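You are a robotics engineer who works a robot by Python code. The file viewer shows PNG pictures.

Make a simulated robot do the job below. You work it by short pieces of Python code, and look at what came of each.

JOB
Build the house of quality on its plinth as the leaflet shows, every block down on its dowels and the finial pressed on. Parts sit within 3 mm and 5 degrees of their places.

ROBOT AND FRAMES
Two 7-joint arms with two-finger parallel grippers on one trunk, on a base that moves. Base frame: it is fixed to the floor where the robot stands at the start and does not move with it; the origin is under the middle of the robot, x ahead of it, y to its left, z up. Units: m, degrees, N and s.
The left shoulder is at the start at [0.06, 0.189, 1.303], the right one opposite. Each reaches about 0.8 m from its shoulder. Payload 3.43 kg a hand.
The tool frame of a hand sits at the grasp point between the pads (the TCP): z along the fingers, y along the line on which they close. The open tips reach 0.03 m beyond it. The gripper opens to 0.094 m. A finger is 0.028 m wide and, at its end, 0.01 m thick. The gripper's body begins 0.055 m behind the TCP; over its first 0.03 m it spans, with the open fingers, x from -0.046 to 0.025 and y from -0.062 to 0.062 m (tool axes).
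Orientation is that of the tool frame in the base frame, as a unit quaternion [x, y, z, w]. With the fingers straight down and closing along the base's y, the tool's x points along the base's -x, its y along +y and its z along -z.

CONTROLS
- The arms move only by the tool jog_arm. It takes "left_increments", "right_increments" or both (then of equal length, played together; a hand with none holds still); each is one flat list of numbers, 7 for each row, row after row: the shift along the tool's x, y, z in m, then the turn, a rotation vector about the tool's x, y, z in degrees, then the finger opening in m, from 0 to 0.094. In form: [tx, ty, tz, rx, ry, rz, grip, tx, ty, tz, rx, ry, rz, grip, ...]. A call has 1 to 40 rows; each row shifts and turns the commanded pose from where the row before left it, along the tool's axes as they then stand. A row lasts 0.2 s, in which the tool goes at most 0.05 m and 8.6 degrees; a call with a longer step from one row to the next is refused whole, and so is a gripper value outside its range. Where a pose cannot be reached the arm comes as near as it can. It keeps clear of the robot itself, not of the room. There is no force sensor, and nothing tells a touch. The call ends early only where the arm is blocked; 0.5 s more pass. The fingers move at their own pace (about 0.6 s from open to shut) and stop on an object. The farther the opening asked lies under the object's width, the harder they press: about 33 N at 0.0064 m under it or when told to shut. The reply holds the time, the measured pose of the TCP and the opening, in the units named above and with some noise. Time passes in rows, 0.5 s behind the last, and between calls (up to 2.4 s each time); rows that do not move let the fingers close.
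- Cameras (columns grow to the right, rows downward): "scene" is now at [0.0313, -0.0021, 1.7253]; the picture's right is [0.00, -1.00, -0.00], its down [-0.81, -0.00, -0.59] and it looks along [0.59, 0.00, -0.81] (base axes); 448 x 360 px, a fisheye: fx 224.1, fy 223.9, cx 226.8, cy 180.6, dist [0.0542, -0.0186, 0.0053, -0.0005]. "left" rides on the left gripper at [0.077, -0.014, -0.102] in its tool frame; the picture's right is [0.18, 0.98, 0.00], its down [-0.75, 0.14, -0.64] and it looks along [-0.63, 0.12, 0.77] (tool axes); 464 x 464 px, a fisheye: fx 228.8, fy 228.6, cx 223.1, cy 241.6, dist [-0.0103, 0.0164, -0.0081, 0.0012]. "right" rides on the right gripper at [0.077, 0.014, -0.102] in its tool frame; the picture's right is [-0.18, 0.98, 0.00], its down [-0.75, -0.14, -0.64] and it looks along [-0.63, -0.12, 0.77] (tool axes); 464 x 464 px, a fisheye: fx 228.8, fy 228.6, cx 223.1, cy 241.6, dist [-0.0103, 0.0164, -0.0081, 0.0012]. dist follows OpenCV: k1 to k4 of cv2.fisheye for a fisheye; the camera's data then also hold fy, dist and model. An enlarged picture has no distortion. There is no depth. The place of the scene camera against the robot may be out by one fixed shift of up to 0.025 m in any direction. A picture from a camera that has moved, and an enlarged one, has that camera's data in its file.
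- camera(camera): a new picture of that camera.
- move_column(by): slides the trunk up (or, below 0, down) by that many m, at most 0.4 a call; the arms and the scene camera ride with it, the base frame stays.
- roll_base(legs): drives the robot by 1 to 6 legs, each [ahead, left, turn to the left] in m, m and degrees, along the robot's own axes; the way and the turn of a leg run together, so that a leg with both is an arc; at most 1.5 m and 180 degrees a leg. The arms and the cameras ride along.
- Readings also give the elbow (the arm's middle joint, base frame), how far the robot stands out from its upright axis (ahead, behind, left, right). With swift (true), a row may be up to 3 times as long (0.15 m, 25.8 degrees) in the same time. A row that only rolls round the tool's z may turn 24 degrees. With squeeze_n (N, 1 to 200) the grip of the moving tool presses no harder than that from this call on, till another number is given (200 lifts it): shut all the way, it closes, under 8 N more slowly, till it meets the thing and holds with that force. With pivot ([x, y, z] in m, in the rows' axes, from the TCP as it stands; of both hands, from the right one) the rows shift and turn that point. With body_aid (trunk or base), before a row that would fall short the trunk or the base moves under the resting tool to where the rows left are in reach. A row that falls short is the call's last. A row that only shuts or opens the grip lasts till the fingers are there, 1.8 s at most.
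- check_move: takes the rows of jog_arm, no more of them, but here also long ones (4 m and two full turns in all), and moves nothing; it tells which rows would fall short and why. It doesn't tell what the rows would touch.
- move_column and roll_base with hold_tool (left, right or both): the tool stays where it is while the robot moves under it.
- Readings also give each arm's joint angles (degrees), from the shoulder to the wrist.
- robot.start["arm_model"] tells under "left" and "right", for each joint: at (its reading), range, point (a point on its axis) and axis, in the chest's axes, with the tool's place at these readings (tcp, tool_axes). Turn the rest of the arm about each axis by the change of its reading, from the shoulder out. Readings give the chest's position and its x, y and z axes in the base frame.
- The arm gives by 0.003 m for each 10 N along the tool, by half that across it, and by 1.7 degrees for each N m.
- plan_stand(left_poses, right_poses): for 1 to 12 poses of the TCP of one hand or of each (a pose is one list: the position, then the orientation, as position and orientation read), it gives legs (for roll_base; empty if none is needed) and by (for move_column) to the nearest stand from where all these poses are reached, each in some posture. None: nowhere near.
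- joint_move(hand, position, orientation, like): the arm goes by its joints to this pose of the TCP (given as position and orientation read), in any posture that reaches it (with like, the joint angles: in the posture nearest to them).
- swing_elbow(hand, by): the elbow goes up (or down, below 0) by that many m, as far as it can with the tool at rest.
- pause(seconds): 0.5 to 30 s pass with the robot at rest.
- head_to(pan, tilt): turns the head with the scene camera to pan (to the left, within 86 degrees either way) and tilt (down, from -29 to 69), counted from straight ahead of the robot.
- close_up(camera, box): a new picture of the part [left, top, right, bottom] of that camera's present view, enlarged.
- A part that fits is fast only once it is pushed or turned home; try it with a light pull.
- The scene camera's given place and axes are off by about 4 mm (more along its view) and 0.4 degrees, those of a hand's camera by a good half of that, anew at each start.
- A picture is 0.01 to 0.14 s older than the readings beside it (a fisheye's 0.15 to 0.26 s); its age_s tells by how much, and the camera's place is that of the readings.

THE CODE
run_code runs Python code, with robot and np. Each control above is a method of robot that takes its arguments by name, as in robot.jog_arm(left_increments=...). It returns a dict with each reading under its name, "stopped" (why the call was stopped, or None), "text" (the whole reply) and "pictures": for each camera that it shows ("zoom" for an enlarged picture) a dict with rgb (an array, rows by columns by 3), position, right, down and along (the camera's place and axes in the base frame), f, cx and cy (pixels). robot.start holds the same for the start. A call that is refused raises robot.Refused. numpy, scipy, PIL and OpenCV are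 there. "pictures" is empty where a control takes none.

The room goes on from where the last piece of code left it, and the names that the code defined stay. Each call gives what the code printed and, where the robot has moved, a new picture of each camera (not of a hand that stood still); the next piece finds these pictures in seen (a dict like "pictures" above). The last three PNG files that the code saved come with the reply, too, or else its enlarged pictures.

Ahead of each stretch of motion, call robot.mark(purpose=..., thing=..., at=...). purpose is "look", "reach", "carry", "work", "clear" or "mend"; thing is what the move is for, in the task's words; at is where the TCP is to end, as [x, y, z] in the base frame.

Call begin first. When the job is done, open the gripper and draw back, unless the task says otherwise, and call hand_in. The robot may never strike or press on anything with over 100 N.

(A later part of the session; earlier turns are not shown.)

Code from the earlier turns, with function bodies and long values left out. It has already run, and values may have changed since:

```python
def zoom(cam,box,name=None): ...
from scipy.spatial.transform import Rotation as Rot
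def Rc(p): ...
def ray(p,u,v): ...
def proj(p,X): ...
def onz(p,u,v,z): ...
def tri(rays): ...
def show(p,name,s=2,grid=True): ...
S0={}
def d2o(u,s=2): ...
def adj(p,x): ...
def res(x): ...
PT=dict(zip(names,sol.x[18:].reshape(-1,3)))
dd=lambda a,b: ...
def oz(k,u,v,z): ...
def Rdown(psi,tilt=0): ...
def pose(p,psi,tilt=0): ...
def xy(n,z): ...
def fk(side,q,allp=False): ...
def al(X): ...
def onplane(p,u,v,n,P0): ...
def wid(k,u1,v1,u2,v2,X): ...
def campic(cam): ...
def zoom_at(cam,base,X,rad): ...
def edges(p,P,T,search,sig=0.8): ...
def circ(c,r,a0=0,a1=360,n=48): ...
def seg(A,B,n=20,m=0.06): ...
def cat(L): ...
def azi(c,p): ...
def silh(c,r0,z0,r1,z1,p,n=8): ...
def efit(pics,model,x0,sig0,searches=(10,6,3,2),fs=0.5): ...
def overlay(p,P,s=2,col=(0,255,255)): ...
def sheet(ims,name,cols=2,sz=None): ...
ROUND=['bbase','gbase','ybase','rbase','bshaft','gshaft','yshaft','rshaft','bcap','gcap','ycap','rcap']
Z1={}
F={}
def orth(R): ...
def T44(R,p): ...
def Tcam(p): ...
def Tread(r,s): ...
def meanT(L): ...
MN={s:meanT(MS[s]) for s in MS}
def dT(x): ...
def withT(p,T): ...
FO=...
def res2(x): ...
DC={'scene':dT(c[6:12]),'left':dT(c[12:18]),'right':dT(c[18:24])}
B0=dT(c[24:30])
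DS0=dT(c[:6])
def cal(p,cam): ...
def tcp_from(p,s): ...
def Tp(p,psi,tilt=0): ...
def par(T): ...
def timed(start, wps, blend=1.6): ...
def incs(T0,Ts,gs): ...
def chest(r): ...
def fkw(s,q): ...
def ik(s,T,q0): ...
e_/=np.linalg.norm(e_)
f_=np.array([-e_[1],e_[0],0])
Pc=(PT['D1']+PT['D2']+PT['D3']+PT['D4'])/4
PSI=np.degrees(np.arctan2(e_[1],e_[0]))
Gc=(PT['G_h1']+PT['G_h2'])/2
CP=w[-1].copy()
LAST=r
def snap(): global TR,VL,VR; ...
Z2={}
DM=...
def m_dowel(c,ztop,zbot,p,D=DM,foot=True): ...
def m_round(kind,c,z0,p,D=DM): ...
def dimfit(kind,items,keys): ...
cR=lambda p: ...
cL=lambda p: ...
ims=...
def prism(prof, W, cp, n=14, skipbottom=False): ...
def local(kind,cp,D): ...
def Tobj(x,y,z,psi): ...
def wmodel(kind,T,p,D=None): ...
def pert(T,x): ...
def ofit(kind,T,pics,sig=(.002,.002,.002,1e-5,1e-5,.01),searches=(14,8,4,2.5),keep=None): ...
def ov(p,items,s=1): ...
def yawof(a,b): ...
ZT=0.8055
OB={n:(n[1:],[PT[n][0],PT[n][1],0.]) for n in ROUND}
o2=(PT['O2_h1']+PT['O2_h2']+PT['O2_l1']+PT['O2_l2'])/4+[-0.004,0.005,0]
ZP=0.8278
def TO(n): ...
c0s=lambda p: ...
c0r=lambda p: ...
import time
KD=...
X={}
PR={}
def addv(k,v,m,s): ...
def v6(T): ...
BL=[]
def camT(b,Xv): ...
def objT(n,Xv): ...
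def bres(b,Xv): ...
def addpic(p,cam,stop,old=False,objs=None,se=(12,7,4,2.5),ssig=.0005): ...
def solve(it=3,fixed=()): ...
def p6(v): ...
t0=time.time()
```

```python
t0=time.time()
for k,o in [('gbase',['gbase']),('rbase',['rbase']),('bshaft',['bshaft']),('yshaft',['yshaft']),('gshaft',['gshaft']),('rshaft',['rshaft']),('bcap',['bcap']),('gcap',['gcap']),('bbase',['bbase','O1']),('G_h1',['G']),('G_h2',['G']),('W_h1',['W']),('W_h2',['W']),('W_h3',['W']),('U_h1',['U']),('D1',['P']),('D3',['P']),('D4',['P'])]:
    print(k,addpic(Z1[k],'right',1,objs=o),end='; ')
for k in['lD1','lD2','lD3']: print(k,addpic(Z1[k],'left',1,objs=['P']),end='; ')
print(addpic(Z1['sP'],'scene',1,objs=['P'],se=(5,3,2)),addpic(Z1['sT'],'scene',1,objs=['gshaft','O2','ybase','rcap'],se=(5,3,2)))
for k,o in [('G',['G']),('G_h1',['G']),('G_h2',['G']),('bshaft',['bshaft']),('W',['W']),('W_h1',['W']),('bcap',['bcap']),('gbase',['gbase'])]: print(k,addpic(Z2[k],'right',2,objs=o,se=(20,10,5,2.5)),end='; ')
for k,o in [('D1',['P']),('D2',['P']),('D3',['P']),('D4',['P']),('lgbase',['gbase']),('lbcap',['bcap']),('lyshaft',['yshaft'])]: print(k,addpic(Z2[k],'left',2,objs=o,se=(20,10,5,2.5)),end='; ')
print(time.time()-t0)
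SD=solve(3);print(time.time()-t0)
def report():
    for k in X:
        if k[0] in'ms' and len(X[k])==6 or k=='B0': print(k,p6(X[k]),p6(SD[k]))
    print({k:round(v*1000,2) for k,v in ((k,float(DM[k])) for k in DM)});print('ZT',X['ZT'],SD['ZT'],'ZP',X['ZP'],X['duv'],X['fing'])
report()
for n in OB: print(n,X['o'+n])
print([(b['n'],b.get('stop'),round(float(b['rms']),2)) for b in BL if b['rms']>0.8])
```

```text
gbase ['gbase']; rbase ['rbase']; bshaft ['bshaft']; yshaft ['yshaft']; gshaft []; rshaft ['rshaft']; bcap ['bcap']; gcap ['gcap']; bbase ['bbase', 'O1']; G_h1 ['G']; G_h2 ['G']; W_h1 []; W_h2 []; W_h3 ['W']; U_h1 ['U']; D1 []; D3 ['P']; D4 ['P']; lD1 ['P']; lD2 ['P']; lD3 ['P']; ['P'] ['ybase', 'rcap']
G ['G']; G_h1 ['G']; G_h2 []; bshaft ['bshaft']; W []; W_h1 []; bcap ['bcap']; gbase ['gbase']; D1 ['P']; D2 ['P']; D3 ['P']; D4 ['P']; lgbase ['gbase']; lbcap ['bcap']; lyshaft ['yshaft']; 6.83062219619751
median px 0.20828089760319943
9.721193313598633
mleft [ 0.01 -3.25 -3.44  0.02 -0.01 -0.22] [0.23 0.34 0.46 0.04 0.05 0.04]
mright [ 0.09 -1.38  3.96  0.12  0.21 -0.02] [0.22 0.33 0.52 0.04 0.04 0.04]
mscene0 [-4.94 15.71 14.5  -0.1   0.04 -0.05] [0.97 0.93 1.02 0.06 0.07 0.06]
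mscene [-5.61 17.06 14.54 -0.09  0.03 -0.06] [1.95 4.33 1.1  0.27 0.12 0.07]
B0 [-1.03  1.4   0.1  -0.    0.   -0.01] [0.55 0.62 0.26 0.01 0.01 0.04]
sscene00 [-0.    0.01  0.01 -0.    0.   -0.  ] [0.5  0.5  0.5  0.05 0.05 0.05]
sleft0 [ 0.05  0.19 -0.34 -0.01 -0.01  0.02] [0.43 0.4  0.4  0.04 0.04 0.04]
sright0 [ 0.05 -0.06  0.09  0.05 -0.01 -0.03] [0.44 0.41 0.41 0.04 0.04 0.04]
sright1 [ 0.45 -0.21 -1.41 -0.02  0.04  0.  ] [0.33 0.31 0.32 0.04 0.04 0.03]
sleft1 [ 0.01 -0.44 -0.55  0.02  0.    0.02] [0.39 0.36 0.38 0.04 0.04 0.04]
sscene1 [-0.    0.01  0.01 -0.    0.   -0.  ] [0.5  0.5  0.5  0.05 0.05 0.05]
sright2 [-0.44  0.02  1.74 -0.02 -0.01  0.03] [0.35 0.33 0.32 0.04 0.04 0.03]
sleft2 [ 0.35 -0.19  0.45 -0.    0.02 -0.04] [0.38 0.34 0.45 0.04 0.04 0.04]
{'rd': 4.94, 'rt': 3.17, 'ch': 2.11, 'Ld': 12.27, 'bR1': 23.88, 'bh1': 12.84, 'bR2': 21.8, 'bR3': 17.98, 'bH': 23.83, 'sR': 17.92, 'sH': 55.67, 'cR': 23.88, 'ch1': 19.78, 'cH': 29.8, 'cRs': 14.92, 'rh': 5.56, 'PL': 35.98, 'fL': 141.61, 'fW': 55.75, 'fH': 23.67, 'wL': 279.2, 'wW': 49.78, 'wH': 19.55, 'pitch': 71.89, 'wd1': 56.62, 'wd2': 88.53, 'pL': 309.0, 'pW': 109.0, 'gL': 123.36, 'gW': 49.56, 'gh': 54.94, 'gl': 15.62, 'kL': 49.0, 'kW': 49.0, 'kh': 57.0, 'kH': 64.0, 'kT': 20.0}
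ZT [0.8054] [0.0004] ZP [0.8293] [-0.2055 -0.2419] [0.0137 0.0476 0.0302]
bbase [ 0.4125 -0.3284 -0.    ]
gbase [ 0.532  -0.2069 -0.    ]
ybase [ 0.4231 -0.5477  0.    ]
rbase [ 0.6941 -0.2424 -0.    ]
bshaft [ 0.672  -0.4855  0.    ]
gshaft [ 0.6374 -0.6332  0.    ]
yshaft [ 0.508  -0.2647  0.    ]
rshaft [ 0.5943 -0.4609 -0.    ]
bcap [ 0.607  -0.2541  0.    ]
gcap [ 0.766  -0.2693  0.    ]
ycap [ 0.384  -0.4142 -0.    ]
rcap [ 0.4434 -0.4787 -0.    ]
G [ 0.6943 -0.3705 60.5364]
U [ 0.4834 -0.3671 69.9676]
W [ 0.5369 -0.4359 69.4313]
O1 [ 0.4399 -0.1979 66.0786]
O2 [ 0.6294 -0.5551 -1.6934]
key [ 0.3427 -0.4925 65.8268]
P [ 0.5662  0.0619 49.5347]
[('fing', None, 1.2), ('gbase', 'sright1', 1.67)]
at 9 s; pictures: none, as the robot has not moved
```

```python
for k in list(X):
    if k[0]=='s' and len(X[k])==6: PR[k]=(np.zeros(6),np.array([.001]*3+[np.radians(.07)]*3))
for k,v in dict(bR1=.024,cR=.024,sR=.018,bR3=.018,sH=.056,cH=.030,bH=.024,pitch=.072,wL=.280).items(): PR[k]=(np.array([v]),np.array([.0002]))
SD=solve(2);report()
def hs_box(x0,x1,y0,y1,z0,z1): return np.array([[1,0,0,-x1],[-1,0,0,x0],[0,1,0,-y1],[0,-1,0,y0],[0,0,1,-z1],[0,0,-1,z0]],float)
def hs_cone(r0,z0,r1,z1,x=0):
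    an=np.linspace(0,2*np.pi,24,endpoint=False);k=(r1-r0)/(z1-z0);c=np.cos(np.pi/24)
    H=np.stack([np.cos(an),np.sin(an),-k*c+0*an,-(r0-k*z0)*c-x*np.cos(an)],1)
    return np.vstack([H,[0,0,1,-z1],[0,0,-1,z0]])
FIN=[(.0105,0),(.0105,.0135),(.0125,.0137),(.014,.029),(.002,.046)]
def solids(kind,D=DM):
    dw=lambda z,x=0:hs_cone(D['rd'],z,D['rd'],z+D['Ld']-D['ch'],x)
    if kind=='base': return [hs_cone(D['bR1'],0,D['bR1'],D['bh1']),hs_cone(D['bR2'],D['bh1'],D['bR3'],D['bH']),dw(D['bH'])]
    if kind=='shaft': return [hs_cone(D['sR'],0,D['sR'],D['sH']),dw(D['sH'])]
    if kind=='cap': return [hs_cone(D['cRs'],0,D['cRs'],.013),hs_cone(D['cRs'],.013,D['cR']-.002,D['ch1']),hs_cone(D['cR'],D['ch1'],D['cR'],D['cH']),dw(D['cH'])]
    if kind=='found': return [hs_box(-D['fL']/2,D['fL']/2,-D['fW']/2,D['fW']/2,0,D['fH'])]
    if kind=='beam': return [hs_box(-D['wL']/2,D['wL']/2,-D['wW']/2,D['wW']/2,0,D['wH'])]+[dw(D['wH'],x) for x in(-D['wd2'],-D['wd1'],0,D['wd1'],D['wd2'])]
    if kind=='plinth': return [hs_cone(D['rd'],0,D['rd'],D['PL']-D['ch'],k*D['pitch']) for k in(1.5,.5,-.5,-1.5)]
    if kind=='gable':
        k=(D['gh']-D['gl'])/D['gL'];return [np.vstack([hs_box(-D['gL']/2,D['gL']/2,-D['gW']/2,D['gW']/2,0,1),[k,0,1,-(D['gh']+D['gl'])/2]])]
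    if kind=='key':
        k=(D['kH']-D['kh'])/(D['kL']/2-D['kT']/2);b=D['kH']+k*D['kT']/2
        return [np.vstack([hs_box(-D['kL']/2,D['kL']/2,-D['kW']/2,D['kW']/2,0,D['kH']),[k,0,1,-b],[-k,0,1,-b]]),dw(D['kH'])]
    if kind=='fin': return [hs_cone(*FIN[i],*FIN[i+1]) for i in range(len(FIN)-1)]
def hand_solids(g):
    h=g/2
    return [hs_box(-.0155,.0155,h-.0005,h+.0125,-.002,.032),hs_box(-.0155,.0155,-h-.0125,-h+.0005,-.002,.032),hs_box(-.0165,.0165,h-.002,h+.019,-.056,.004),hs_box(-.0165,.0165,-h-.019,-h+.002,-.056,.004),hs_box(-.047,.027,-.064,.064,-.13,-.053)]
def hidden(P,cam,occ):
    out=np.zeros(len(P),bool)
    for T,Hs,m in occ:
        Pl=(P-T[:3,3])@T[:3,:3];c=(cam-T[:3,3])@T[:3,:3]
        for H in Hs:
            a=H[:,:3]@c+H[:,3]+m;b=Pl@H[:,:3].T+H[:,3]+m;d=b-a
            with np.errstate(divide='ignore',invalid='ignore'): t=-a/d
            t0=np.where(d<0,t,0).max(1).clip(0);t1=np.where(d>0,t,1).min(1).clip(None,1)
            out|=t0<t1
    return out
WT={n:objT(n,X) for n in OB};KIND={n:OB[n][0] for n in OB}
WT['fin']=Tobj(PT['fin'][0],PT['fin'][1],X['ZT'][0],0);KIND['fin']='fin'
GW=0.0771
def occluders(poses,me,cam,Th,Tl):
    occ=[(poses[n],solids(KIND[n]),0.0004) for n in poses if np.linalg.norm(poses[n][:2,3]-poses[me][:2,3])<0.25]
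    return occ+[(Th,hand_solids(GW),0)]+([(Tl,hand_solids(0.094),0)] if cam=='left' else [])
def relfit(items,osig,csig=None,searches=(24,12,6,3,2),T0=None):
    # items: (pic calibrated, cam, [objects]); osig: object -> 6 sigmas.  Returns new poses, camera corrections
    csig=csig or {};cams=sorted({c for _,c,_ in items});objs=list(osig);poses=dict(WT);poses.update(T0 or {})
    sg=np.concatenate([csig.get(c,[.0012]*3+[.0012]*3) for c in cams]+[osig[n] for n in objs]);z=np.zeros(len(sg));base=dict(poses)
    def unpack(z):
        x=(z*sg).reshape(-1,6);C=dict(zip(cams,x));P=dict(base);P.update({n:pert(base[n],v) for n,v in zip(objs,x[len(cams):])});return C,P
    for se in searches:
        C,poses=unpack(z);E=[]
        Th=TR.copy();Th[:3,3]+=C['right'][:3] if 'right' in C else 0;Tl=tcp_from(VL,'left')
        for p,c,ns in items:
            q=withT(p,pert(Tcam(p),C[c]))
            for n in ns:
                P,Tn,V=wmodel(KIND[n],poses[n],q);V=V&((P-q['position'])@q['along']>0.02)&~hidden(P,q['position'],occluders(poses,n,c,Th,Tl))
                i=np.where(V)[0]
                if len(i)<3: continue
                e,nn,ok,b=edges(q,P[i],Tn[i],se);i=i[ok]
                if len(i)>2: E.append((p,c,n,P[i]-poses[n][:3,3],e[ok],nn[ok],poses[n][:3,:3].copy()))
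        def rr(z,split=False):
            C,Ps=unpack(z);r=[]
            for p,c,n,Pl,e,nn,R0 in E:
                q=withT(p,pert(Tcam(p),C[c]));Pw=Pl@(Ps[n][:3,:3]@R0.T).T+Ps[n][:3,3]
                r.append(((proj(q,Pw)+X['duv']-e)*nn).sum(1))
            return r if split else np.concatenate(r)
        fs=max(0.6,se/4)
        for it in range(8):
            r=rr(z);J=np.stack([(rr(z+1e-3*np.eye(len(z))[j])-r)/1e-3 for j in range(len(z))],1) if it%4==0 else J
            wt=1/(1+(r/fs)**2)/(2*fs)**2;A=J.T@(J*wt[:,None])+np.eye(len(z));z=z-np.linalg.solve(A,J.T@(r*wt)+z)
    C,poses=unpack(z);rs=rr(z,True)
    info=' '.join('%s/%s:%d/%d'%(x[1][0],x[2],(abs(r)<1.2).sum(),len(r)) for x,r in zip(E,rs))
    ims=[]
    for p,c,ns in items:
        q=withT(p,pert(Tcam(p),C[c]));Ps=[x[3]@(poses[x[2]][:3,:3]@x[6].T).T+poses[x[2]][:3,3] for x in E if x[0] is p]
        im=overlay(q,np.vstack(Ps) if Ps else None,1);ims.append(im.rotate(180) if c=='left' else im)
    return poses,C,info,ims
FIX=[1e-7]*6
def look(names,rad=None,sigxy=.003):
    # part(s) on the tray as seen from the right hand; camera place taken as given, so results are relative to TR
    n=names;k=KIND[n];h={'base':.016,'shaft':.035,'cap':.024,'found':.022,'beam':.02,'gable':.03,'key':.045,'fin':.022}[k]
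    rad=rad or {'base':.034,'shaft':.042,'cap':.034,'found':.078,'beam':.10,'gable':.075,'key':.052,'fin':.032}[k]
    items=[(cR(zoom_at('right',VR,WT[n][:3,3]+[0,0,h],rad)),'right',[n])]
    if k in('found','beam'):
        for s in(-1,1): items.append((cR(zoom_at('right',VR,(WT[n]@[s*.045,0,h,1])[:3],.04)),'right',[n]))
    P,C,info,ims=relfit(items,{n:[sigxy]*3+[.001,.001,.01 if n not in ROUND+['fin'] else 1e-7]},{'right':FIX})
    sheet(ims,'a.png',3);print(n,info,'shift',((P[n][:3,3]-WT[n][:3,3])*1000).round(2),'yaw',round(yaw(P[n]),2))
    return P[n]
def yaw(T): return float(np.degrees(np.arctan2(T[1,0],T[0,0])))
Tg=look('G')
print('in tool',(np.linalg.inv(TR)@Tg)[:3,3],par(TR),CP)
```

```text
median px 0.20857262587556016
mleft [-0.04 -2.98 -3.8   0.    0.   -0.21] [0.26 0.37 0.7  0.05 0.06 0.05]
mright [ 0.03 -1.08  3.13  0.12  0.21 -0.02] [0.24 0.37 0.75 0.05 0.06 0.06]
mscene0 [-5.47 15.24 12.68 -0.11  0.05 -0.05] [1.44 1.37 1.49 0.08 0.09 0.09]
mscene [-5.44 16.59 12.8  -0.1   0.03 -0.07] [2.19 4.44 1.51 0.27 0.13 0.09]
B0 [-1.17  1.12  0.06 -0.    0.   -0.01] [0.86 0.93 0.29 0.01 0.01 0.06]
sscene00 [-0.01  0.04  0.03 -0.    0.   -0.  ] [1.   1.   1.   0.07 0.07 0.07]
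sleft0 [ 0.54  0.34 -0.63 -0.01 -0.02  0.02] [0.76 0.69 0.68 0.05 0.05 0.06]
sright0 [-0.24 -0.01  0.03  0.08 -0.04 -0.04] [0.77 0.72 0.69 0.06 0.06 0.05]
sright1 [ 0.1  -0.36 -1.27 -0.04  0.03 -0.01] [0.56 0.53 0.55 0.05 0.05 0.04]
sleft1 [ 0.4  -0.27 -0.78  0.    0.03  0.01] [0.65 0.59 0.64 0.05 0.06 0.06]
sscene1 [-0.01  0.04  0.03 -0.    0.   -0.  ] [1.   1.   1.   0.07 0.07 0.07]
sright2 [-1.   -0.37  2.1  -0.02  0.01  0.04] [0.59 0.56 0.56 0.05 0.05 0.04]
sleft2 [ 0.61  0.02  0.37  0.    0.01 -0.04] [0.65 0.58 0.83 0.05 0.05 0.06]
{'rd': 4.95, 'rt': 3.22, 'ch': 2.1, 'Ld': 12.25, 'bR1': 23.92, 'bh1': 12.88, 'bR2': 21.8, 'bR3': 18.0, 'bH': 23.9, 'sR': 17.95, 'sH': 55.79, 'cR': 23.92, 'ch1': 19.82, 'cH': 29.88, 'cRs': 14.92, 'rh': 5.56, 'PL': 36.03, 'fL': 141.85, 'fW': 55.85, 'fH': 23.71, 'wL': 279.93, 'wW': 49.86, 'wH': 19.58, 'pitch': 72.01, 'wd1': 56.69, 'wd2': 88.63, 'pL': 309.0, 'pW': 109.0, 'gL': 123.55, 'gW': 49.63, 'gh': 55.02, 'gl': 15.67, 'kL': 49.0, 'kW': 49.0, 'kh': 57.0, 'kH': 64.0, 'kT': 20.0}
ZT [0.8054] [0.0007] ZP [0.8293] [-0.2191 -0.2522] [0.0137 0.0478 0.0299]
G r/G:194/197 r/G:105/112 r/G:87/87 shift [-1.31 -0.13  1.37] yaw 60.52
in tool [-0.0013 -0.0013  0.1006] [ 0.6914 -0.3715  0.9074 60.5305 -0.0395 -0.0956] [ 0.6943 -0.3709  0.905  60.5571  0.      0.076 ]
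at 9 s; pictures: a.png
```

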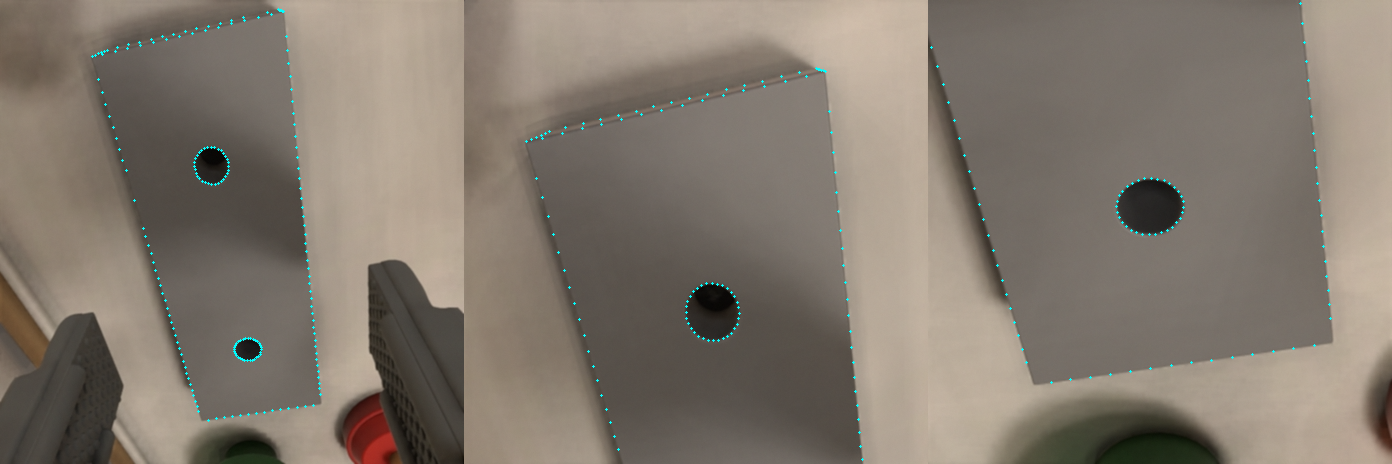

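```python
LOG=[]
def rows_for(w): return incs(Tp(CP[:3],CP[3],CP[4]),[Tp(x[:3],x[3],x[4]) for x in w],w[:,5])
def play(w,**kw):
    global CP,LAST,GW
    assert len(w)<=40,len(w)
    r=robot.jog_arm(right_increments=rows_for(w),**kw);CP=w[-1].copy();LAST=r;GW=r['right_gripper_width']
    rd=par(Tread(r,'right'));LOG.append((CP.copy(),rd))
    print('t %.1f rows %d'%(r['time_s'],len(w)),'stopped',r['stopped'],'cmd',CP[:5].round(4),'read-cmd mm',((rd[:3]-CP[:3])*1000).round(1),'deg',(np.r_[(rd[3]-CP[3]+180)%360-180,rd[4]-CP[4],rd[5]]).round(2),'grip',GW,'chest z',r['chest position'][2])
    if r['stopped']: print(r['text']);raise RuntimeError('stopped')
    return r
def anchor(true_xyz): CP[:3]=true_xyz
def griprow(w,g): x=w[-1].copy();x[5]=g;return np.vstack([w,x])
GH={'found':.033,'base':.0325,'shaft':.045,'cap':.040,'beam':.0325,'gable':.036,'key':.050}   # TCP above the part's underside
WID={'found':.056,'base':.048,'shaft':.036,'cap':.048,'beam':.050,'gable':.050,'key':.050,'fin':.028}
def grasp(n,Tm,psi=None):
    # Tm: part as measured relative to TR
    global HELD,INH
    k=KIND[n];anchor(TR[:3,3]-(Tm[:3,3]-WT[n][:3,3]))
    dpsi=0 if n in ROUND+['fin'] else ((yaw(Tm)-par(TR)[3]+90)%180-90)
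    g=np.r_[WT[n][:2,3],WT[n][2,3]+GH[k],CP[3]+dpsi,CP[4],CP[5]]
    up=g.copy();up[2]+=0.6*(CP[2]-g[2]);lo=g.copy();lo[2]+=0.012
    w=timed(CP,[(up,0.025),(lo,0.025),(g,0.012)],1.4)
    r=play(griprow(w,WID[k]-0.010))
    assert abs(GW-WID[k]+0.001)<0.0045,'grip width'
    HELD=n;INH=np.linalg.inv(Tp(CP[:3],CP[3],CP[4]))@T44(Rot.from_euler('z',yaw(Tm)-par(TR)[3]-dpsi+CP[3],degrees=True).as_matrix(),WT[n][:3,3])
def goal(n,x,z,flip=0):
    return WT['P']@Tobj(x,0,z,flip)
def carry(Tgoal,gap,ztrans,via=(),psi=None):
    psi=PSI if psi is None else psi
    Rt=Rdown(psi,CP[4]).as_matrix();e=Tgoal[:3,3]+[0,0,gap]-Rt@INH[:3,3];g=CP[5];ti=CP[4]
    a=CP.copy();a[2]+=0.02;b=CP.copy();b[2]=max(CP[2]+0.05,ztrans-0.02)
    E=np.r_[e,psi,ti,g];c=E.copy();c[2]=max(ztrans,e[2]+0.015);c0=b+0.18*(c-b);c0[2]=c[2]
    wps=[(a,0.018),(b,0.035),(c0,0.042)]+[(np.r_[v[:2],c[2],c0[3]+(psi-c0[3])*(i+1)/(len(via)+1),ti,g],0.042) for i,v in enumerate(via)]+[(c,0.042),(E,0.02)]
    robot.mark(purpose='carry',thing=NAME[HELD],at=[float(x) for x in e])
    play(timed(CP,wps,2.0));snap();WT[HELD]=TR@INH
NAME={'G':'grey foundation block PEOPLE','U':'purple foundation block STANDARDS','W':'white beam ONE PROCESS','O1':'left orange gable block','O2':'right orange gable block','key':'teal keystone','fin':'finial'}
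for n in ROUND: NAME[n]={'b':'blue','g':'green','y':'yellow','r':'red'}[n[0]]+' column '+{'base':'base','shaft':'shaft','cap':'capital'}[n[1:]]
PSI=yaw(WT['P'])
robot.mark(purpose='reach',thing=NAME['G'],at=[float(WT['G'][0,3]),float(WT['G'][1,3]),0.8384])
grasp('G',Tg)
GOAL=goal('G',0.072,0)
carry(GOAL,0.036+0.012,0.945)
Zc=[cL(zoom_at('left',VL,(GOAL@[s*.036,0,.04,1])[:3],.048)) for s in(1,-1)]+[cR(zoom_at('right',VR,(WT['G']@[.0,0,.024,1])[:3],.07))]
sheet([ov(p,[('found',WT['G']),('plinth',WT['P'])]) for p in Zc],'a.png',3)
```

```text
t 10.8 rows 6 stopped None cmd [ 0.6946 -0.3711  0.8384 60.5466  0.    ] read-cmd mm [-0.3 -0.5  0.5] deg [-0.03  0.    0.  ] grip 0.0553 chest z 1.3059
t 15.6 rows 19 stopped None cmd [ 0.613   0.117   0.9103 49.5381  0.    ] read-cmd mm [ 2.1 -1.   1.4] deg [ 0.    0.06 -0.15] grip 0.0553 chest z 1.3051
at 16 s; pictures: scene, right, a.png
```

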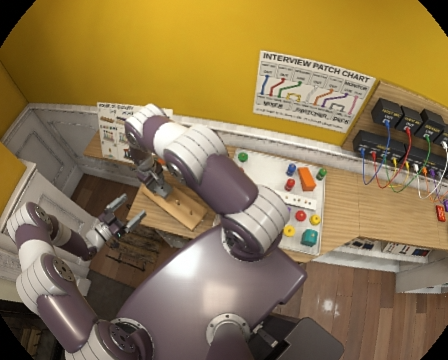

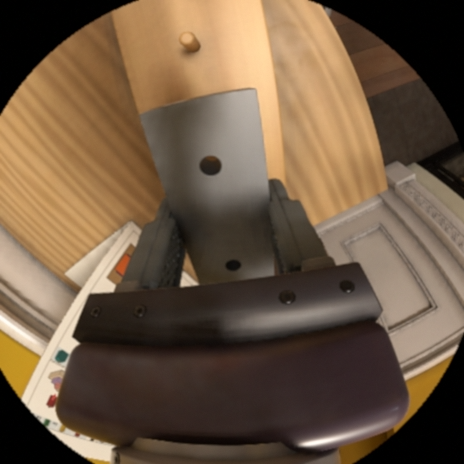

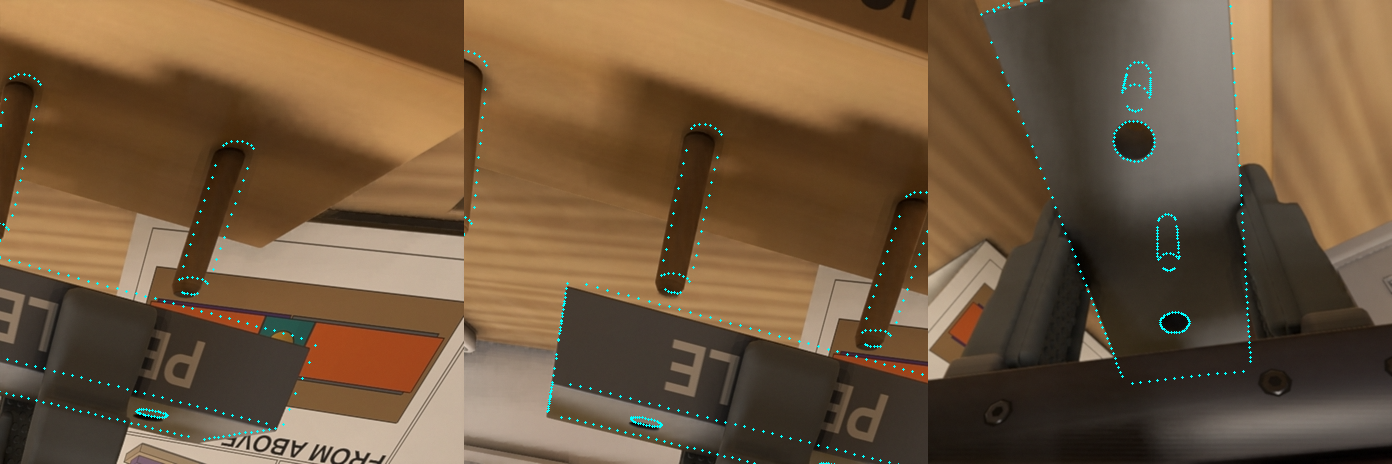

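```python
TLC=Tcam(Z2['D1'])@dT(X['mleft']+X['sleft2'])   # left camera's place as solved
def zl(Xw,rad): return withT(zoom_at('left',withT(VL,TLC),Xw,rad),TLC)
def zr(Xw,rad): return cR(zoom_at('right',cR(VR),Xw,rad))
def at(n,x,y,z): return (WT[n]@[x,y,z,1])[:3]
def tiltof(T): return (np.degrees([T[:3,2]@e_,T[:3,2]@f_])).round(2)
def measure(items,n,Tgoal,free=None,searches=(16,8,4,2.5,2)):
    global TLC,MEAS
    osig={n:[.0025]*3+[.015,.015,.008 if n not in ROUND+['fin'] else 1e-7]};osig.update(free or {})
    P,C,info,ims=relfit(items,osig,{'left':[.0007]*3+[.001]*3,'right':[.0015]*3+[.0012]*3},searches)
    sheet(ims,'a.png',3);print(info)
    print('cam corr',{c:p6(v).tolist() for c,v in C.items()})
    for k in (free or {}): print(k,'moved',((P[k][:3,3]-WT[k][:3,3])@WT['P'][:3,:3]*1000).round(2),'dyaw',round(yaw(P[k])-yaw(WT[k]),2),'tilt',tiltof(P[k]))
    Tt=pert(Tcam(cR(VR)),C['right'])@np.linalg.inv(DC['right'])@np.linalg.inv(MN['right']) if 'right' in C else TR
    d=(P[n][:3,3]-Tgoal[:3,3])@WT['P'][:3,:3]*1000
    print(n,'minus goal (along,front,up) mm',d.round(2),'dyaw',round((yaw(P[n])-yaw(Tgoal)+180)%360-180,2),'tilt',tiltof(P[n]))
    print('true tcp - cmd',((Tt[:3,3]-CP[:3])*1000).round(2),'in hand',((np.linalg.inv(Tt)@P[n])[:3,3]*1000).round(2),'expected',(INH[:3,3]*1000).round(2))
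    MEAS=dict(P=P,C=C,Tt=Tt);return P
items=[(zl(at('P',x,0,.04),.048),'left',['G','P']) for x in(.118,.026)]+[(zl(at('P',-.036,0,.02),.03),'left',['P'])]
items+=[(zr(at('G',-.02,0,.024),.05),'right',['G']),(zr(at('G',.02,0,.024),.04),'right',['G']),(zr(at('P',-.036,0,.02),.022),'right',['P'])]
P=measure(items,'G',GOAL)
```

```text
l/G:78/81 l/P:46/46 l/G:111/111 l/P:97/99 l/P:42/42 r/G:105/112 r/G:25/30 r/P:30/39
cam corr {'left': [-1.58, 1.07, 0.24, 0.03, -0.01, 0.01], 'right': [0.22, 1.01, 0.8, 0.01, 0.01, -0.03]}
G minus goal (along,front,up) mm [ 1.02  1.59 49.21] dyaw 0.24 tilt [-0.14  0.05]
true tcp - cmd [-0.57  1.92  1.77] in hand [ 0.04 -0.11 33.56] expected [ 0.  0. 33.]
at 16 s; pictures: a.png
```

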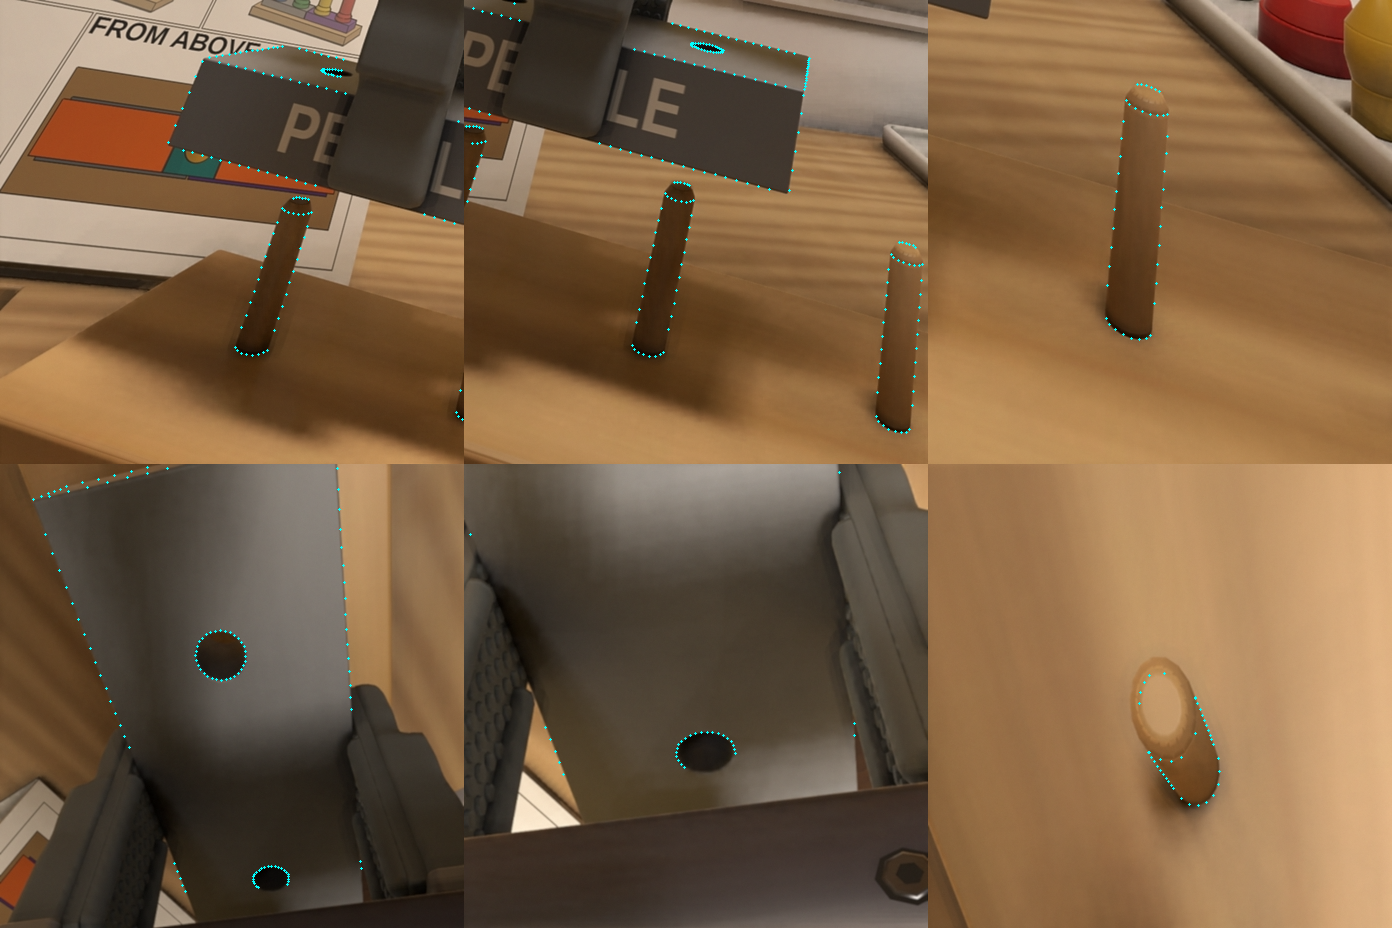

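```python
def lower(n,Tgoal,Ldow,rest,fixyaw=True):
    # bring the part from its measured pose to `rest` m above its seat; returns the seat's commanded pose
    global SEAT
    T=MEAS['P'][n];d=Tgoal[:3,3]-T[:3,3];anchor(MEAS['Tt'][:3,3])
    dy=0 if (n in ROUND+['fin'] or not fixyaw) else (yaw(Tgoal)-yaw(T)+180)%360-180
    off=T[:3,3]-CP[:3];d=d+off-Rot.from_euler('z',dy,degrees=True).apply(off)
    SEAT=CP.copy();SEAT[:3]+=d;SEAT[3]+=dy
    a=SEAT.copy();a[2]+=Ldow+0.005;b=SEAT.copy();b[2]+=rest
    robot.mark(purpose='carry',thing=NAME[n],at=[float(x) for x in SEAT[:3]])
    play(timed(CP,[(a,0.005),(b,0.005)],1.0));snap()
    WT[n]=T44(Rot.from_euler('z',dy,degrees=True).as_matrix()@T[:3,:3],Tgoal[:3,3]+[0,0,rest])
_m=measure
def measure(items,n,Tgoal,free=None,searches=(16,8,4,2.5,2)):
    global MEAS
    osig={n:[.0025]*3+[.015,.015,.008 if n not in ROUND+['fin'] else 1e-7]};osig.update(free or {})
    P,C,info,ims=relfit(items,osig,{'left':[.0015]*3+[.001]*3,'right':[.0015]*3+[.0012]*3},searches)
    sheet(ims,'a.png',3);print(info)
    print('cam corr',{c:p6(v).tolist() for c,v in C.items()})
    for k in (free or {}): print(k,'moved',((P[k][:3,3]-WT[k][:3,3])@WT['P'][:3,:3]*1000).round(2),'dyaw',round(yaw(P[k])-yaw(WT[k]),2),'tilt',tiltof(P[k]))
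    Tt=pert(Tcam(cR(VR)),C['right'])@np.linalg.inv(DC['right'])@np.linalg.inv(MN['right']) if 'right' in C else TR
    d=(P[n][:3,3]-Tgoal[:3,3])@WT['P'][:3,:3]*1000
    print(n,'minus goal (along,front,up) mm',d.round(2),'dyaw',round((yaw(P[n])-yaw(Tgoal)+180)%360-180,2),'tilt',tiltof(P[n]))
    print('true tcp - cmd',((Tt[:3,3]-CP[:3])*1000).round(2),'in hand',((np.linalg.inv(Tt)@P[n])[:3,3]*1000).round(2),'expected',(INH[:3,3]*1000).round(2))
    MEAS=dict(P=P,C=C,Tt=Tt);return P
lower('G',GOAL,0.036,0.029)
def items_found(n,x0):
    it=[(zl(at('P',x0+s*.046,0,.035),.048),'left',[n,'P']) for s in(1,-1)]+[(zl(at('P',-.036 if x0>0 else .036,0,.025),.03),'left',['P'])]
    it+=[(zr(at(n,-.02,0,.024),.05),'right',[n]),(zr(at(n,.02,0,.024),.04),'right',[n,'P'])]
    if x0>0: it+=[(zr(at('P',-.036,0,.02),.022),'right',['P'])]
    return it
P=measure(items_found('G',.072),'G',GOAL)
```

```text
t 17.3 rows 6 stopped None cmd [ 0.6129  0.1171  0.8919 49.3025  0.    ] read-cmd mm [ 0.1 -1.2 -1.4] deg [ 0.24  0.06 -0.15] grip 0.0553 chest z 1.3051
l/G:82/83 l/P:21/22 l/G:133/134 l/P:62/64 l/P:41/42 r/G:101/108 r/G:22/29 r/P:34/37
cam corr {'left': [-1.62, 1.43, 0.22, 0.01, -0.01, 0.02], 'right': [0.31, 0.66, 1.93, -0.01, 0.0, -0.05]}
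G minus goal (along,front,up) mm [-0.39  0.04 28.26] dyaw 0.19 tilt [-0.15  0.04]
true tcp - cmd [-0.31 -0.28 -0.74] in hand [ 0.07 -0.15 33.55] expected [ 0.  0. 33.]
at 17 s; pictures: scene, right, a.png
```

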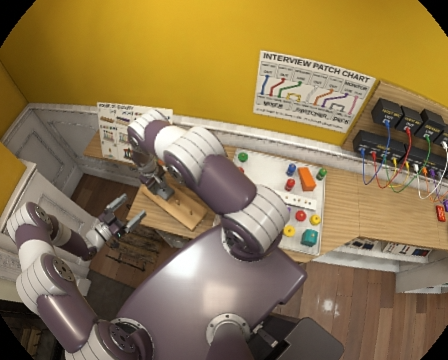

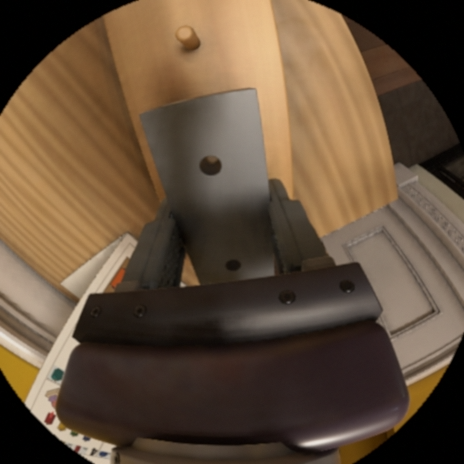

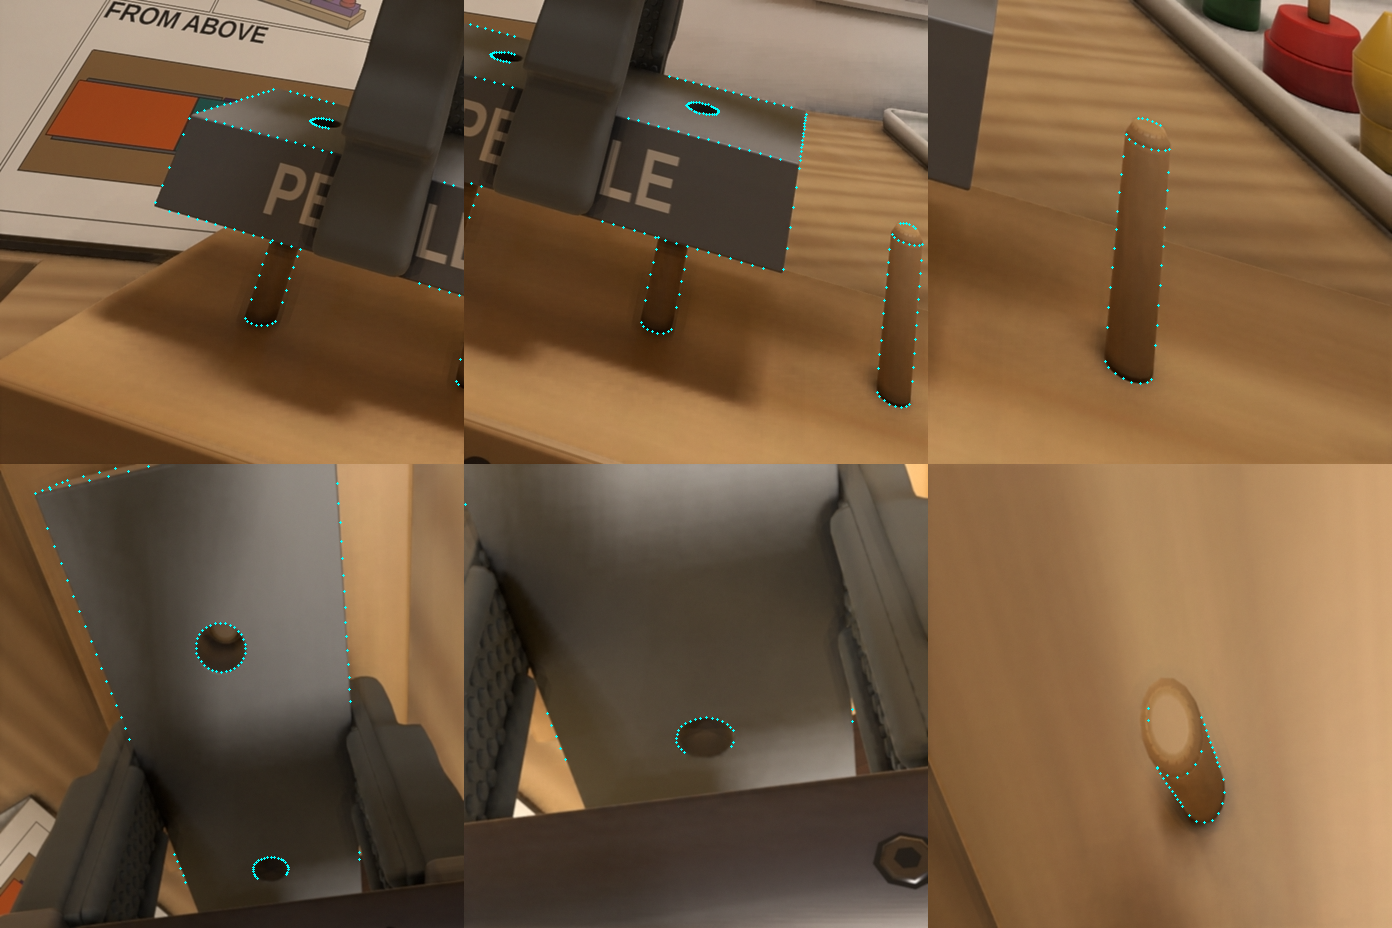

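```python
def down(n,Tgoal,press=0.0008,v=0.008):
    T=MEAS['P'][n];e=CP.copy();e[2]-=T[2,3]-Tgoal[2,3]+press
    play(timed(CP,[(e,v)],1.2));snap();WT[n]=T.copy();WT[n][2,3]=Tgoal[2,3]
down('G',GOAL)
P=measure(items_found('G',.072),'G',GOAL)
```

```text
t 18.6 rows 5 stopped None cmd [ 0.6129  0.1171  0.8628 49.3025  0.    ] read-cmd mm [ 0.6 -1.8  0.5] deg [0.24 0.   0.  ] grip 0.0553 chest z 1.3052
l/G:74/75 l/P:13/13 l/G:87/90 l/P:67/72 l/P:42/42 r/G:92/100 r/G:28/32 r/P:3/3 r/P:44/51
cam corr {'left': [-1.87, 1.75, 0.25, 0.0, -0.0, 0.02], 'right': [0.22, 0.3, 0.93, 0.03, -0.02, -0.06]}
G minus goal (along,front,up) mm [-0.35 -0.11  0.17] dyaw 0.07 tilt [-0.05  0.26]
true tcp - cmd [-0.14 -0.33  0.42] in hand [ 0.06 -0.14 33.74] expected [ 0.  0. 33.]
at 19 s; pictures: scene, right, a.png
```

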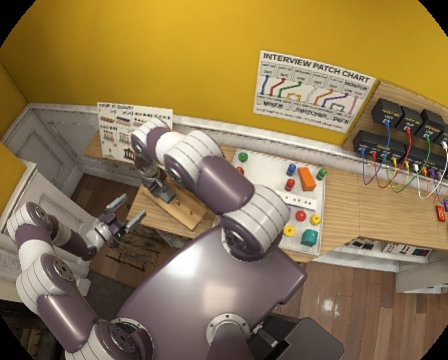

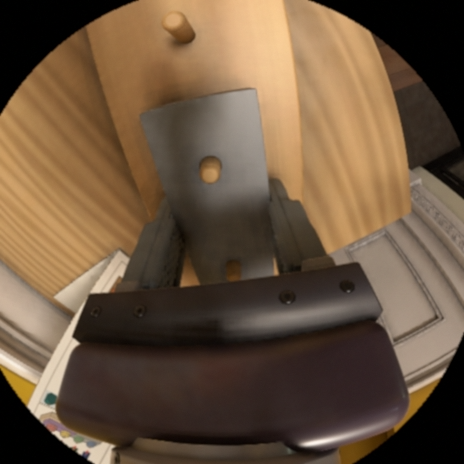

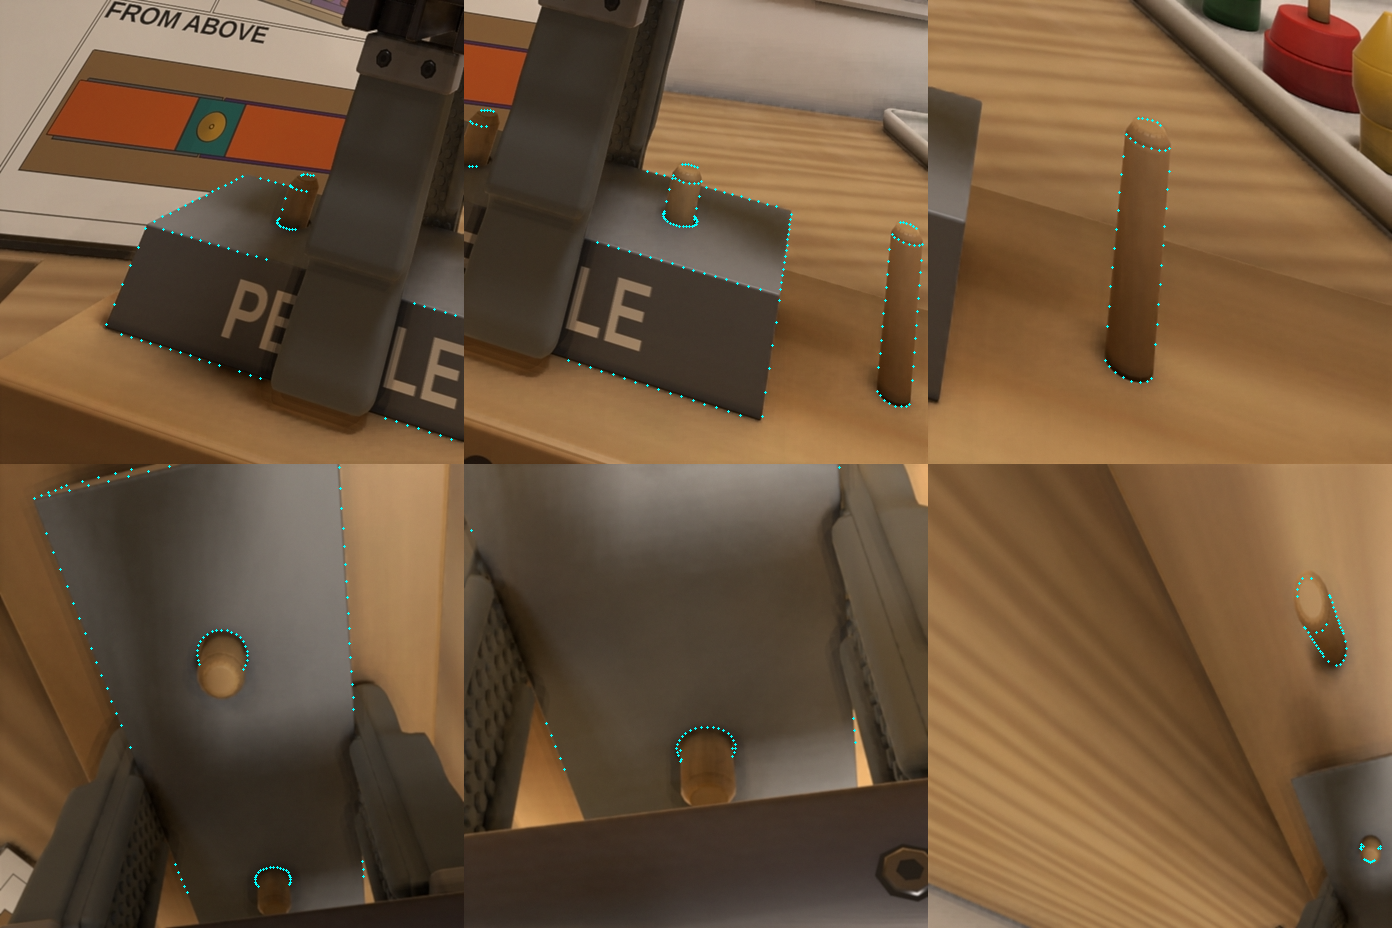

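```python
WT['G']=P['G'].copy();PLACED=['G']
c0s=lambda p:withT(p,dT(X['B0'])@Tcam(p)@dT(X['mscene0']))
TC=np.array([onz(c0s(S0[k]),d2o(u),d2o(v),0.811) for k,u,v in[('sA',345,113),('sC',45,528),('sD',738,780),('sB',757,235)]]);print(TC)
def finger_pts(g):
    pts=[]
    for s in(1,-1):
        for z,t in[(.03,.0095),(.02,.0105),(.01,.0105),(.002,.0165),(-.015,.0165),(-.035,.0165)]:
            for x in(-.014,-.007,0,.007,.014):
                for y in(0,t/2,t): pts.append([x,s*(g/2+y),z])
    for x in(-.046,-.01,.025):
        for y in np.linspace(-.062,.062,9): pts.append([x,y,-.055])
    pts+=[[.077+a,.014+b,-.085] for a in(-.015,.015) for b in(-.015,.015)]
    return np.array(pts)
def clearance(n,psi,g,others,tilt=0,dz=None,rim=True):
    T=Tp(WT[n][:3,3]+[0,0,dz or GH[KIND[n]]],psi,tilt);Pw=finger_pts(g)@T[:3,:3].T+T[:3,3];best=(1,None)
    for o in others:
        if o==n: continue
        Pl=(Pw-WT[o][:3,3])@WT[o][:3,:3]
        for H in solids(KIND[o]): best=min(best,(((Pl@H[:,:3].T+H[:,3])/np.linalg.norm(H[:,:3],axis=1)).max(1).min(),o),key=lambda t:t[0])
    if rim:
        for i in range(4):
            d=TC[(i+1)%4]-TC[i];nn=np.array([-d[1],d[0],0]);nn/=np.linalg.norm(nn);nn*=np.sign(nn@(TC.mean(0)-TC[i]))
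            best=min(best,(np.maximum((Pw-TC[i])@nn-0.008,Pw[:,2]-0.815).min(),'rim'),key=lambda t:t[0])
    return round(float(best[0]*1000),1),best[1]
ORDER=['U']+ROUND+['W','O1','O2','key','fin'];GH['fin']=0.042
for i,n in enumerate(ORDER):
    g=WID[KIND[n]]+0.012
    if n in ROUND+['fin']: print(n,[(p,clearance(n,p,g,ORDER[i:])[0]) for p in range(-45,135,15)])
    else: print(n,clearance(n,yaw(WT[n]),g,ORDER[i:]))
def release_to(n,psi,g,hover,ztrans,tilt=0,gopen=None,via=(),lift=0.05):
    global HELD
    gopen=gopen or max(WID[KIND[HELD]]+0.016,0)
    robot.mark(purpose='clear',thing=NAME[HELD],at=[float(x) for x in CP[:3]+[0,0,lift]])
    play(griprow(CP[None],gopen)[1:]);HELD=None
    E=np.r_[WT[n][:2,3],WT[n][2,3]+GH[KIND[n]]+hover,psi,tilt,g]
    a=CP.copy();a[2]+=lift*0.6;b=CP.copy();b[2]+=lift;zt=max(ztrans,E[2]+0.012)
    c=E.copy();c[2]=zt;c0=b+0.2*(c-b);c0[2]=max(zt,b[2]+0.005);c[:2]=c0[:2]+0.93*(c[:2]-c0[:2])
    wps=[(a,0.025),(b,0.04),(c0,0.042)]+[(np.r_[v[:2],c0[2:]+(c[2:]-c0[2:])*(i+1)/(len(via)+1)],0.042) for i,v in enumerate(via)]+[(c,0.042),(E,0.025)]
    robot.mark(purpose='reach',thing=NAME[n],at=[float(x) for x in E[:3]])
    play(timed(CP,wps,2.0));snap()
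anchor(MEAS['Tt'][:3,3]-[0,0,0.0008])
release_to('U',yaw(WT['U']),0.068,0.055,0.935)
Tg=look('U')
```

```text
[[ 0.8357 -0.2506  0.811 ]
 [ 0.4219 -0.0998  0.811 ]
 [ 0.2674 -0.5294  0.811 ]
 [ 0.6826 -0.6816  0.811 ]]
U (4.8, 'W')
bbase [(-45, 10.7), (-30, 10.7), (-15, 10.7), (0, 10.7), (15, 10.7), (30, 14.2), (45, 13.1), (60, 12.3), (75, 11.7), (90, 11.3), (105, 11.3), (120, 11.5)]
gbase [(-45, -2.7), (-30, -2.1), (-15, -2.1), (0, -2.7), (15, 6.4), (30, 7.6), (45, 6.8), (60, 6.2), (75, 6.1), (90, 6.3), (105, 6.1), (120, 6.1)]
ybase [(-45, -7.1), (-30, -7.1), (-15, -7.1), (0, -7.1), (15, -7.1), (30, -7.1), (45, -1.8), (60, 0.2), (75, 2.2), (90, 0.8), (105, -6.6), (120, -7.1)]
rbase [(-45, -7.1), (-30, -7.1), (-15, -7.1), (0, -7.1), (15, -7.1), (30, -3.1), (45, 2.6), (60, 2.8), (75, 2.6), (90, 2.8), (105, -1.1), (120, -6.3)]
bshaft [(-45, 10.6), (-30, 8.3), (-15, 8.5), (0, 10.4), (15, 8.2), (30, 8.6), (45, 11.4), (60, 12.6), (75, 13.3), (90, 14.2), (105, 14.2), (120, 12.1)]
gshaft [(-45, 5.4), (-30, 5.4), (-15, 5.4), (0, 5.4), (15, 5.4), (30, 5.4), (45, 5.4), (60, 5.4), (75, 5.4), (90, 5.4), (105, 5.4), (120, 5.4)]
yshaft [(-45, 7.9), (-30, 8.0), (-15, 8.5), (0, 9.1), (15, 10.0), (30, 10.1), (45, 9.3), (60, 8.6), (75, 8.1), (90, 7.9), (105, 8.0), (120, 8.1)]
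rshaft [(-45, 10.7), (-30, 11.3), (-15, 11.3), (0, 11.3), (15, 6.2), (30, 2.9), (45, 1.4), (60, 2.4), (75, 3.0), (90, 1.4), (105, 2.3), (120, 5.4)]
bcap [(-45, -0.0), (-30, 1.2), (-15, -0.3), (0, 2.4), (15, 5.1), (30, 5.9), (45, 6.3), (60, 6.3), (75, 6.3), (90, 5.8), (105, 4.9), (120, 1.4)]
gcap [(-45, 0.4), (-30, 0.4), (-15, 0.4), (0, 0.4), (15, 0.4), (30, 0.4), (45, 4.3), (60, 6.3), (75, 6.3), (90, 6.3), (105, 0.4), (120, 0.4)]
ycap [(-45, 14.8), (-30, 15.5), (-15, 15.1), (0, 13.6), (15, 10.2), (30, 10.2), (45, 10.6), (60, 10.2), (75, 10.5), (90, 15.2), (105, 16.3), (120, 16.3)]
rcap [(-45, 16.3), (-30, 16.3), (-15, 16.3), (0, 16.3), (15, 12.7), (30, 7.5), (45, 5.0), (60, 5.4), (75, 6.0), (90, 4.8), (105, 6.6), (120, 11.1)]
W (13.8, 'fin')
O1 (0.7, 'rim')
O2 (17.3, 'fin')
key (10.4, 'rim')
fin [(-45, 2.4), (-30, 2.4), (-15, 2.4), (0, 2.4), (15, 2.4), (30, 2.4), (45, 2.4), (60, 2.4), (75, 2.6), (90, 2.4), (105, 2.4), (120, 2.4)]
t 19.1 rows 1 stopped None cmd [ 0.6128  0.1168  0.8625 49.3025  0.    ] read-cmd mm [ 1.2 -1.6 -1. ] deg [ 0.24 -0.15 -0.06] grip 0.0722 chest z 1.3051
t 23.8 rows 18 stopped None cmd [ 0.4833 -0.3676  0.8934 69.952   0.    ] read-cmd mm [ 1.7 -0.9 -1. ] deg [-0.22 -0.12  0.22] grip 0.0673 chest z 1.3062
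U r/U:200/202 r/U:97/110 r/U:87/87 shift [ 0.67  1.52 -0.3 ] yaw 70.12
at 24 s; pictures: scene, right, a.png
```

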